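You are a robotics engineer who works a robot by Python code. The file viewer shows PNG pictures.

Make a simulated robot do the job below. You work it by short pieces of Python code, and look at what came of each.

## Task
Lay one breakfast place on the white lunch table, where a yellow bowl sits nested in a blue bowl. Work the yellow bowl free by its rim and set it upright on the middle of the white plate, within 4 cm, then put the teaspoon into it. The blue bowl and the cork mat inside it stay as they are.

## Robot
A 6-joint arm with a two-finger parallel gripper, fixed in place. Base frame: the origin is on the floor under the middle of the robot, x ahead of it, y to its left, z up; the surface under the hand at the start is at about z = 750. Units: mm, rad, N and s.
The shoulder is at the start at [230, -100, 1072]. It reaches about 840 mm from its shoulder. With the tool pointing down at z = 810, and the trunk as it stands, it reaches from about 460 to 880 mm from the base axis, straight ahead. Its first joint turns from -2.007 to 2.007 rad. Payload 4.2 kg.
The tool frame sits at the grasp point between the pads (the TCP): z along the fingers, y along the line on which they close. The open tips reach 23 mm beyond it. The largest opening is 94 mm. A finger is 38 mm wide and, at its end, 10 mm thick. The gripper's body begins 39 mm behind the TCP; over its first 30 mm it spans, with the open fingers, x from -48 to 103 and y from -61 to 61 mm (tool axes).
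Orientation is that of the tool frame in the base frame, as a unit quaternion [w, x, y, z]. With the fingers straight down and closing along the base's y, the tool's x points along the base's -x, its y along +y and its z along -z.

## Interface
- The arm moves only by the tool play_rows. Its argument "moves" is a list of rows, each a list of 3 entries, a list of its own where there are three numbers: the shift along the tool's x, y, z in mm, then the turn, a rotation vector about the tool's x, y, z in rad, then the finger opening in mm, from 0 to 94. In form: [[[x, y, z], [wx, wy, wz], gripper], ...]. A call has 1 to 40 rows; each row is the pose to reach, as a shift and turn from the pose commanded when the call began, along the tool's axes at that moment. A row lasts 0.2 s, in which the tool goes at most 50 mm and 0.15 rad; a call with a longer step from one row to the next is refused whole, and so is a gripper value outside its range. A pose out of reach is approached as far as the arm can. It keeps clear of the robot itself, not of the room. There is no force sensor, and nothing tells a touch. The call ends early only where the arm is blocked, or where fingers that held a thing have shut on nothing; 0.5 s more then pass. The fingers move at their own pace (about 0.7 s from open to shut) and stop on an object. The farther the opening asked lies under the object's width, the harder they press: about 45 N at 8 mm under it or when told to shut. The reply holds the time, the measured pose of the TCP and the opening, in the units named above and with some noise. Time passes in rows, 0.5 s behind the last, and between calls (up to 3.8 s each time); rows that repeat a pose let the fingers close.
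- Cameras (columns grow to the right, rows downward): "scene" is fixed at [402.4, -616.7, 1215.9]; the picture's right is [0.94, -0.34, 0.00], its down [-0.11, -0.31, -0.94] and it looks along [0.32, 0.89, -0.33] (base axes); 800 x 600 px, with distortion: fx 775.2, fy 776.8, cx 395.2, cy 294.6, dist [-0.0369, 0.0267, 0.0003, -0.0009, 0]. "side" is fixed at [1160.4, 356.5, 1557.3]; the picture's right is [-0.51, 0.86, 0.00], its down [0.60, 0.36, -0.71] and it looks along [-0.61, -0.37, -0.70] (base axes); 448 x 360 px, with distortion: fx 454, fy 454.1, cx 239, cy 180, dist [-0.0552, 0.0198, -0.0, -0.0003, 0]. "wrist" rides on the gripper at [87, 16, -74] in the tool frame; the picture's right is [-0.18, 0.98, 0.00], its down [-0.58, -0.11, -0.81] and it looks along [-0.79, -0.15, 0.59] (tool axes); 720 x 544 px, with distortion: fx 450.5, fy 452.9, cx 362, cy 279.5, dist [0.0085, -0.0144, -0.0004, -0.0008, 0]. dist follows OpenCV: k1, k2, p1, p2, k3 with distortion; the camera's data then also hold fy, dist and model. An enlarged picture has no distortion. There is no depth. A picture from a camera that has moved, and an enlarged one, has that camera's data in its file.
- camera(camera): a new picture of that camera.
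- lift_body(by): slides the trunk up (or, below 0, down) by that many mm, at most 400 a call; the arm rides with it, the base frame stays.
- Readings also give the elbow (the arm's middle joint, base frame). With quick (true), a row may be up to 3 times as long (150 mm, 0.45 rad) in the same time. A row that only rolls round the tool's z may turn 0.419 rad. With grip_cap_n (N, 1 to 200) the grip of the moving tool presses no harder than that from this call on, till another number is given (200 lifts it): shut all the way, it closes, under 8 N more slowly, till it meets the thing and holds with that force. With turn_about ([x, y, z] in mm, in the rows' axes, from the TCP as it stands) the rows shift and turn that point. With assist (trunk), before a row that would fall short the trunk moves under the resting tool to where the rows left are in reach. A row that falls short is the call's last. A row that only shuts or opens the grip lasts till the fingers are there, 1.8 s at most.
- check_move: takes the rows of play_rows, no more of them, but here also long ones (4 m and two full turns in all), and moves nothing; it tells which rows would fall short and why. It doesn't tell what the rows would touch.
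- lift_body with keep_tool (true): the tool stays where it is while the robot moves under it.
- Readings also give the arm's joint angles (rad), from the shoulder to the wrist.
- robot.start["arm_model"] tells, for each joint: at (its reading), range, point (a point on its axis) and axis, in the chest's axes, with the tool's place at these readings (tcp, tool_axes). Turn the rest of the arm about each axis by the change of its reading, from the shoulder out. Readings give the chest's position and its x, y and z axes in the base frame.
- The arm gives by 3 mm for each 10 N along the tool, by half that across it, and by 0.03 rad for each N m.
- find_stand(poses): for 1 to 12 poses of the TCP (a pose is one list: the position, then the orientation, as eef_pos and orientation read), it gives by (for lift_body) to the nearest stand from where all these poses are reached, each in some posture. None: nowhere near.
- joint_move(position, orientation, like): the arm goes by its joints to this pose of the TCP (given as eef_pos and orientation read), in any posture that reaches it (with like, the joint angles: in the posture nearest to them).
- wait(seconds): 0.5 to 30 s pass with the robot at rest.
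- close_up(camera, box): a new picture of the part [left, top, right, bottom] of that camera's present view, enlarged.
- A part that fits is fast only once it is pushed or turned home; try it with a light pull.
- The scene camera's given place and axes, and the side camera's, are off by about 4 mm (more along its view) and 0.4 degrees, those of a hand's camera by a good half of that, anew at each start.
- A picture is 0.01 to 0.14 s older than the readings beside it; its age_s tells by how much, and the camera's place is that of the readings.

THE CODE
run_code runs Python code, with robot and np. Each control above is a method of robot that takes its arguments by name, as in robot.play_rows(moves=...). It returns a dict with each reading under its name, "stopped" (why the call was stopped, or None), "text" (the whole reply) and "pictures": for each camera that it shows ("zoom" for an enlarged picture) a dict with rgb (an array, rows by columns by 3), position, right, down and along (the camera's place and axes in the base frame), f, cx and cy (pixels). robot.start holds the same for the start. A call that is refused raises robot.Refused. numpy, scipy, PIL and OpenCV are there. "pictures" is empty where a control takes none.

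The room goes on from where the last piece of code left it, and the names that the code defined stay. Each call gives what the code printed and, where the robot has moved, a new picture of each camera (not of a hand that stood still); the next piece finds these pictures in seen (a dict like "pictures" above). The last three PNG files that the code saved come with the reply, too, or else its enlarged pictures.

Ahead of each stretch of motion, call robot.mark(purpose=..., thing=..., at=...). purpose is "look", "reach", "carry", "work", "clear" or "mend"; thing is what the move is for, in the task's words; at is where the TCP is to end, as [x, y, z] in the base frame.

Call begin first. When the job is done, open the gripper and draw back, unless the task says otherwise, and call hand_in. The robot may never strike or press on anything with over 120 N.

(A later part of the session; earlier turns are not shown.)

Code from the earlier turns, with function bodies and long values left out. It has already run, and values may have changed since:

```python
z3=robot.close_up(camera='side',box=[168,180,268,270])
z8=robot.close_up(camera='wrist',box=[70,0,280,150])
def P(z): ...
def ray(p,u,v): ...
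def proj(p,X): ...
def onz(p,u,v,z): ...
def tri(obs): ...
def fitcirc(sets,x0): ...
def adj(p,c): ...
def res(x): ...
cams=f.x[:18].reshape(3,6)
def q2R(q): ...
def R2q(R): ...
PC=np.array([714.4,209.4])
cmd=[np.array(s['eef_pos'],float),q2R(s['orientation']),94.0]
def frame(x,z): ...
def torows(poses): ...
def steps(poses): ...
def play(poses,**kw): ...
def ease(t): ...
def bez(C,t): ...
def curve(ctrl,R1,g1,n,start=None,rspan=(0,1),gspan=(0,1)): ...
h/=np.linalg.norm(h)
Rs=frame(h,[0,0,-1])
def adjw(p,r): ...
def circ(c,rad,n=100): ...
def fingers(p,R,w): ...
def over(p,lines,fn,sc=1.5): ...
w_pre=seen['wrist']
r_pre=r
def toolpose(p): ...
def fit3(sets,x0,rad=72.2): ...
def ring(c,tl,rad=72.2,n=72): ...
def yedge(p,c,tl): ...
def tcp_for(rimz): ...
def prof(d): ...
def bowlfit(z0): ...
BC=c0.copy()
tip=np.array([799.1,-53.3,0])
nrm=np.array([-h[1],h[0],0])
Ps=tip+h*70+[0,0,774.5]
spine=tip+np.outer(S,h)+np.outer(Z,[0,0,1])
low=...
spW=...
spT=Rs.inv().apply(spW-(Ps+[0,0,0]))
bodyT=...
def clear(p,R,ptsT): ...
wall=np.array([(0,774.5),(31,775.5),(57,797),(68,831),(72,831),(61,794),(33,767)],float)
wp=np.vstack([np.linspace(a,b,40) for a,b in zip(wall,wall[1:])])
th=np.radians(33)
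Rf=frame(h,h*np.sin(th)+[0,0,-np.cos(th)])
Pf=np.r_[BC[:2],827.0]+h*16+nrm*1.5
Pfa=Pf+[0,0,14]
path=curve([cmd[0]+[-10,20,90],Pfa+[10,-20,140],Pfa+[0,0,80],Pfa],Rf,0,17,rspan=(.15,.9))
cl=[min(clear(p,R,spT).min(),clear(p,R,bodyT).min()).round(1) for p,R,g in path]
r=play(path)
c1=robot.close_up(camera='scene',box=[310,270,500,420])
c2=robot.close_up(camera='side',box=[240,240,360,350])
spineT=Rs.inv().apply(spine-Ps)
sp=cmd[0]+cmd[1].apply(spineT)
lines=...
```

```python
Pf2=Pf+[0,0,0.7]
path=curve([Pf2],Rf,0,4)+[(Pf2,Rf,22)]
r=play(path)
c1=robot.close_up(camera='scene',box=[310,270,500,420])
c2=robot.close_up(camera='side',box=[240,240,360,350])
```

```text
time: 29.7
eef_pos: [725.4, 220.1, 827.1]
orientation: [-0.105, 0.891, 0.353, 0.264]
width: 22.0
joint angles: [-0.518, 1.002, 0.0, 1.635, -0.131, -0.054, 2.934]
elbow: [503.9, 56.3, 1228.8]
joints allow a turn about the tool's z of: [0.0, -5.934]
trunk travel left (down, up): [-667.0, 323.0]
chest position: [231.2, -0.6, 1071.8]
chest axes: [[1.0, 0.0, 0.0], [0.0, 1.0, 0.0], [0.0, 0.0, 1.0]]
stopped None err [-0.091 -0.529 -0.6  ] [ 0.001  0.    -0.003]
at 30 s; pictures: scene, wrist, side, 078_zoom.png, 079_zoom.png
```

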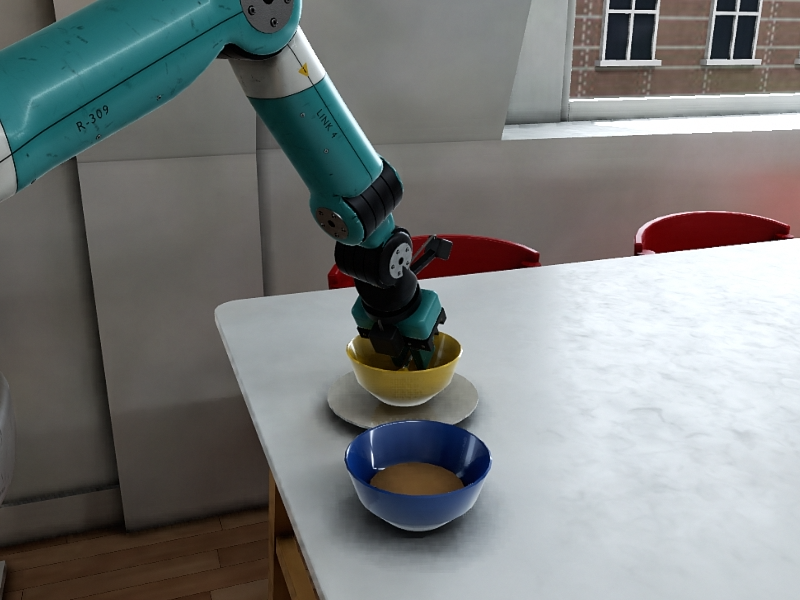

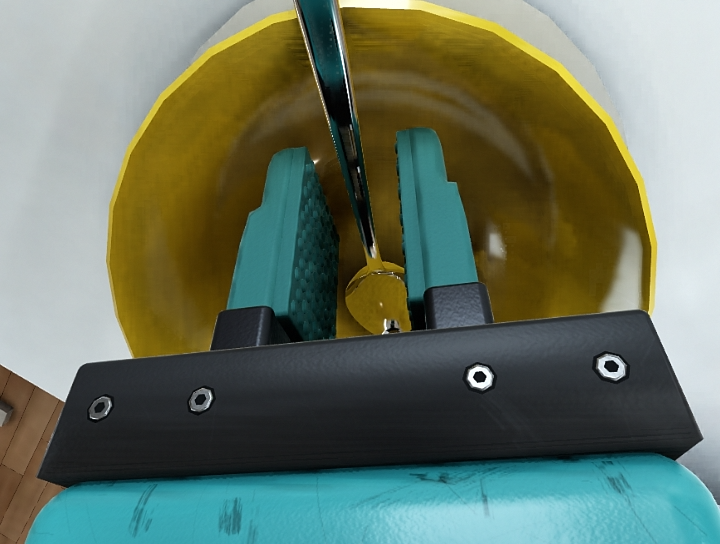

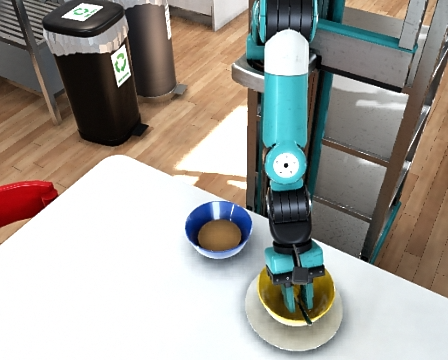

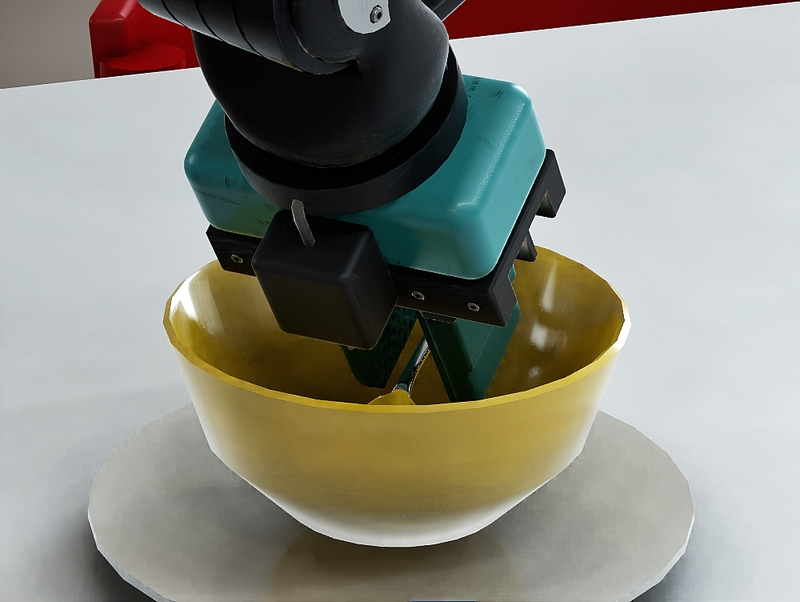

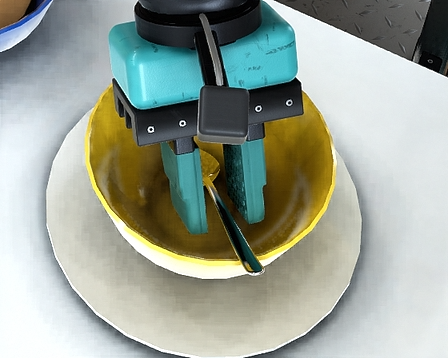

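```python
Pend=cmd[0]-h*60+[0,0,170]
path=curve([Pend],Rf,94,10,gspan=(.45,.9))
print(np.array([clear(p,R,bodyT).min() for p,R,g in path]).round(1),steps(path))
t=robot.check_move(moves=torows(path))['text'];print(t);assert 'every row' in t
robot.mark(purpose='clear',thing='teaspoon',at=[float(v) for v in Pend])
r=play(path)
c1=robot.close_up(camera='scene',box=[300,280,500,430])
c2=robot.close_up(camera='side',box=[230,230,370,358])
c3=robot.close_up(camera='scene',box=[320,380,520,550])
c0,t0=bowlfit(830);print('off plate centre',np.linalg.norm(c0[:2]-PC))
over(adj(P(c1),cams[0]),[(circ(np.r_[PC,767],95.7),(0,255,0))],'o1.png',1)
over(adj(P(c2),cams[1]),[(circ(np.r_[PC,767],95.7),(0,255,0))],'o2.png',1.5)
over(adj(P(c3),cams[0]),[(circ([651.3,-2.6,811.6],72.2),(0,255,0))],'o3.png',1)
```

```text
[ 16.8  24.5  38.6  52.3  65.9  84.4 104.  121.3 133.5 138. ] (np.float64(26.7), 0.0, 10)
every row is in reach
time: 32.2
eef_pos: [681.6, 181.0, 998.2]
orientation: [-0.103, 0.891, 0.353, 0.265]
width: 93.4
joint angles: [-0.49, 0.524, 0.0, 1.901, -0.143, 0.155, 2.939]
elbow: [412.3, 0.5, 1354.6]
joints allow a turn about the tool's z of: [0.0, -5.934]
trunk travel left (down, up): [-667.0, 323.0]
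chest position: [231.2, -0.6, 1071.8]
chest axes: [[1.0, 0.0, -0.0001], [0.0, 1.0, 0.0], [0.0001, 0.0, 1.0]]
stopped None err [-0.293  1.592  0.5  ] [-0.002 -0.003 -0.004]
[39, 46] [714.772 208.381 830.103] [ 0.356 -0.503] 0.8173977706412333
off plate centre 1.0850081192786434
at 32 s; pictures: scene, wrist, side, o1.png, o2.png, o3.png
```

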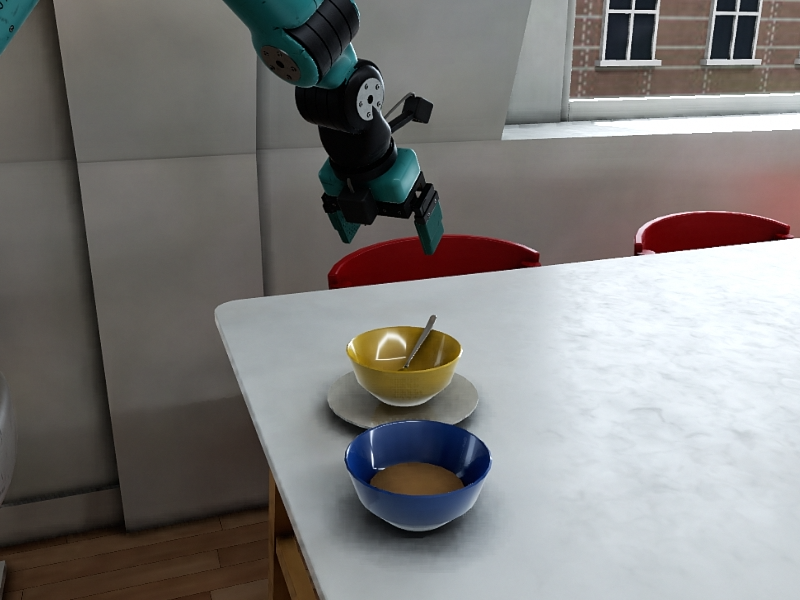

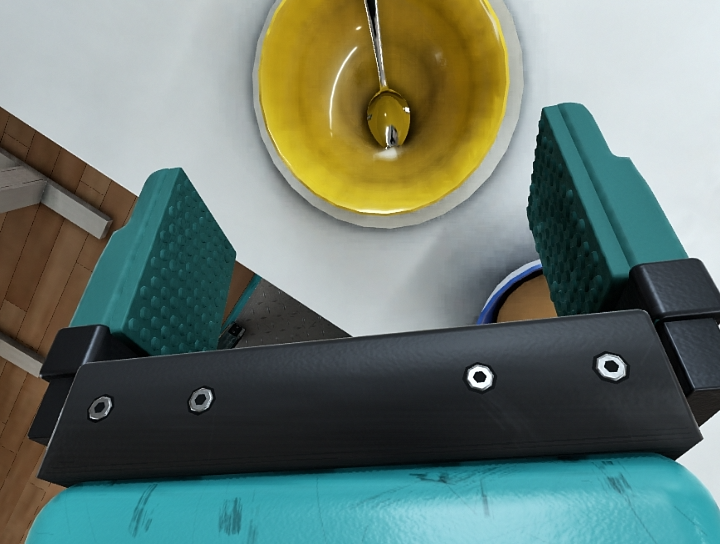

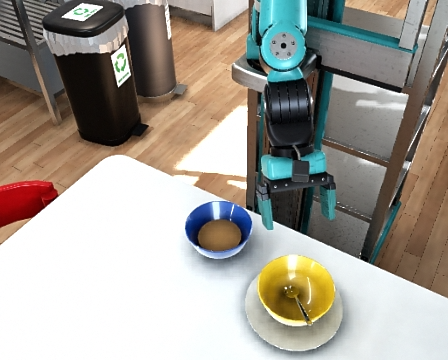

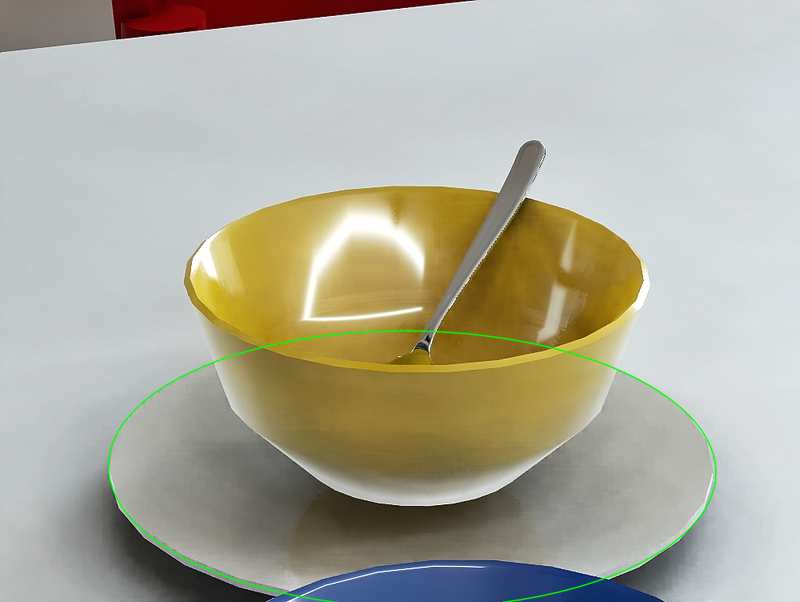

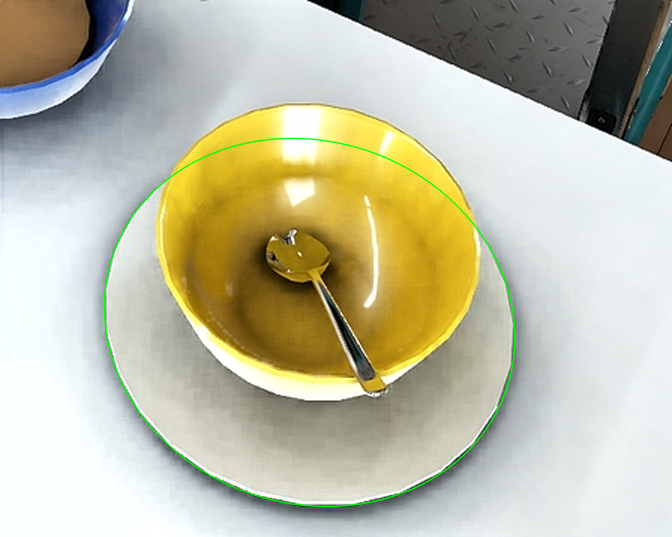

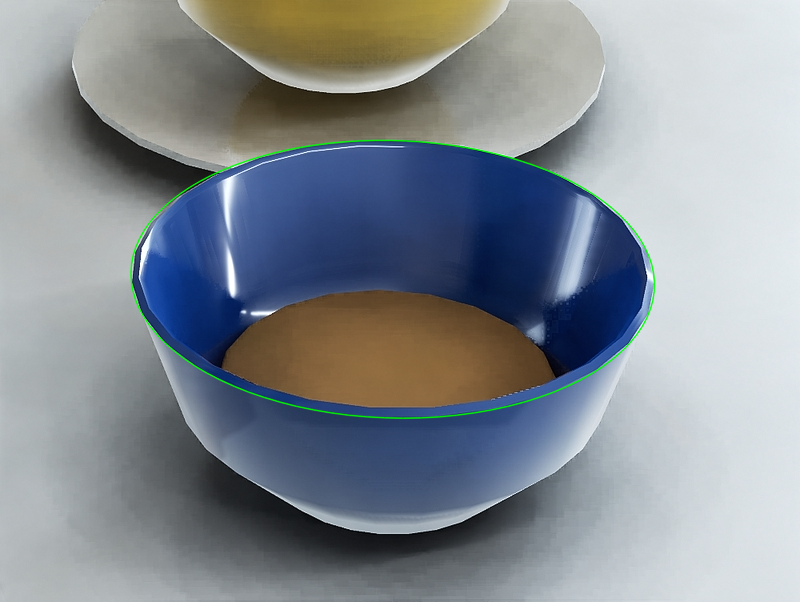

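Request:
hand_in()

```text
Handed in.
```

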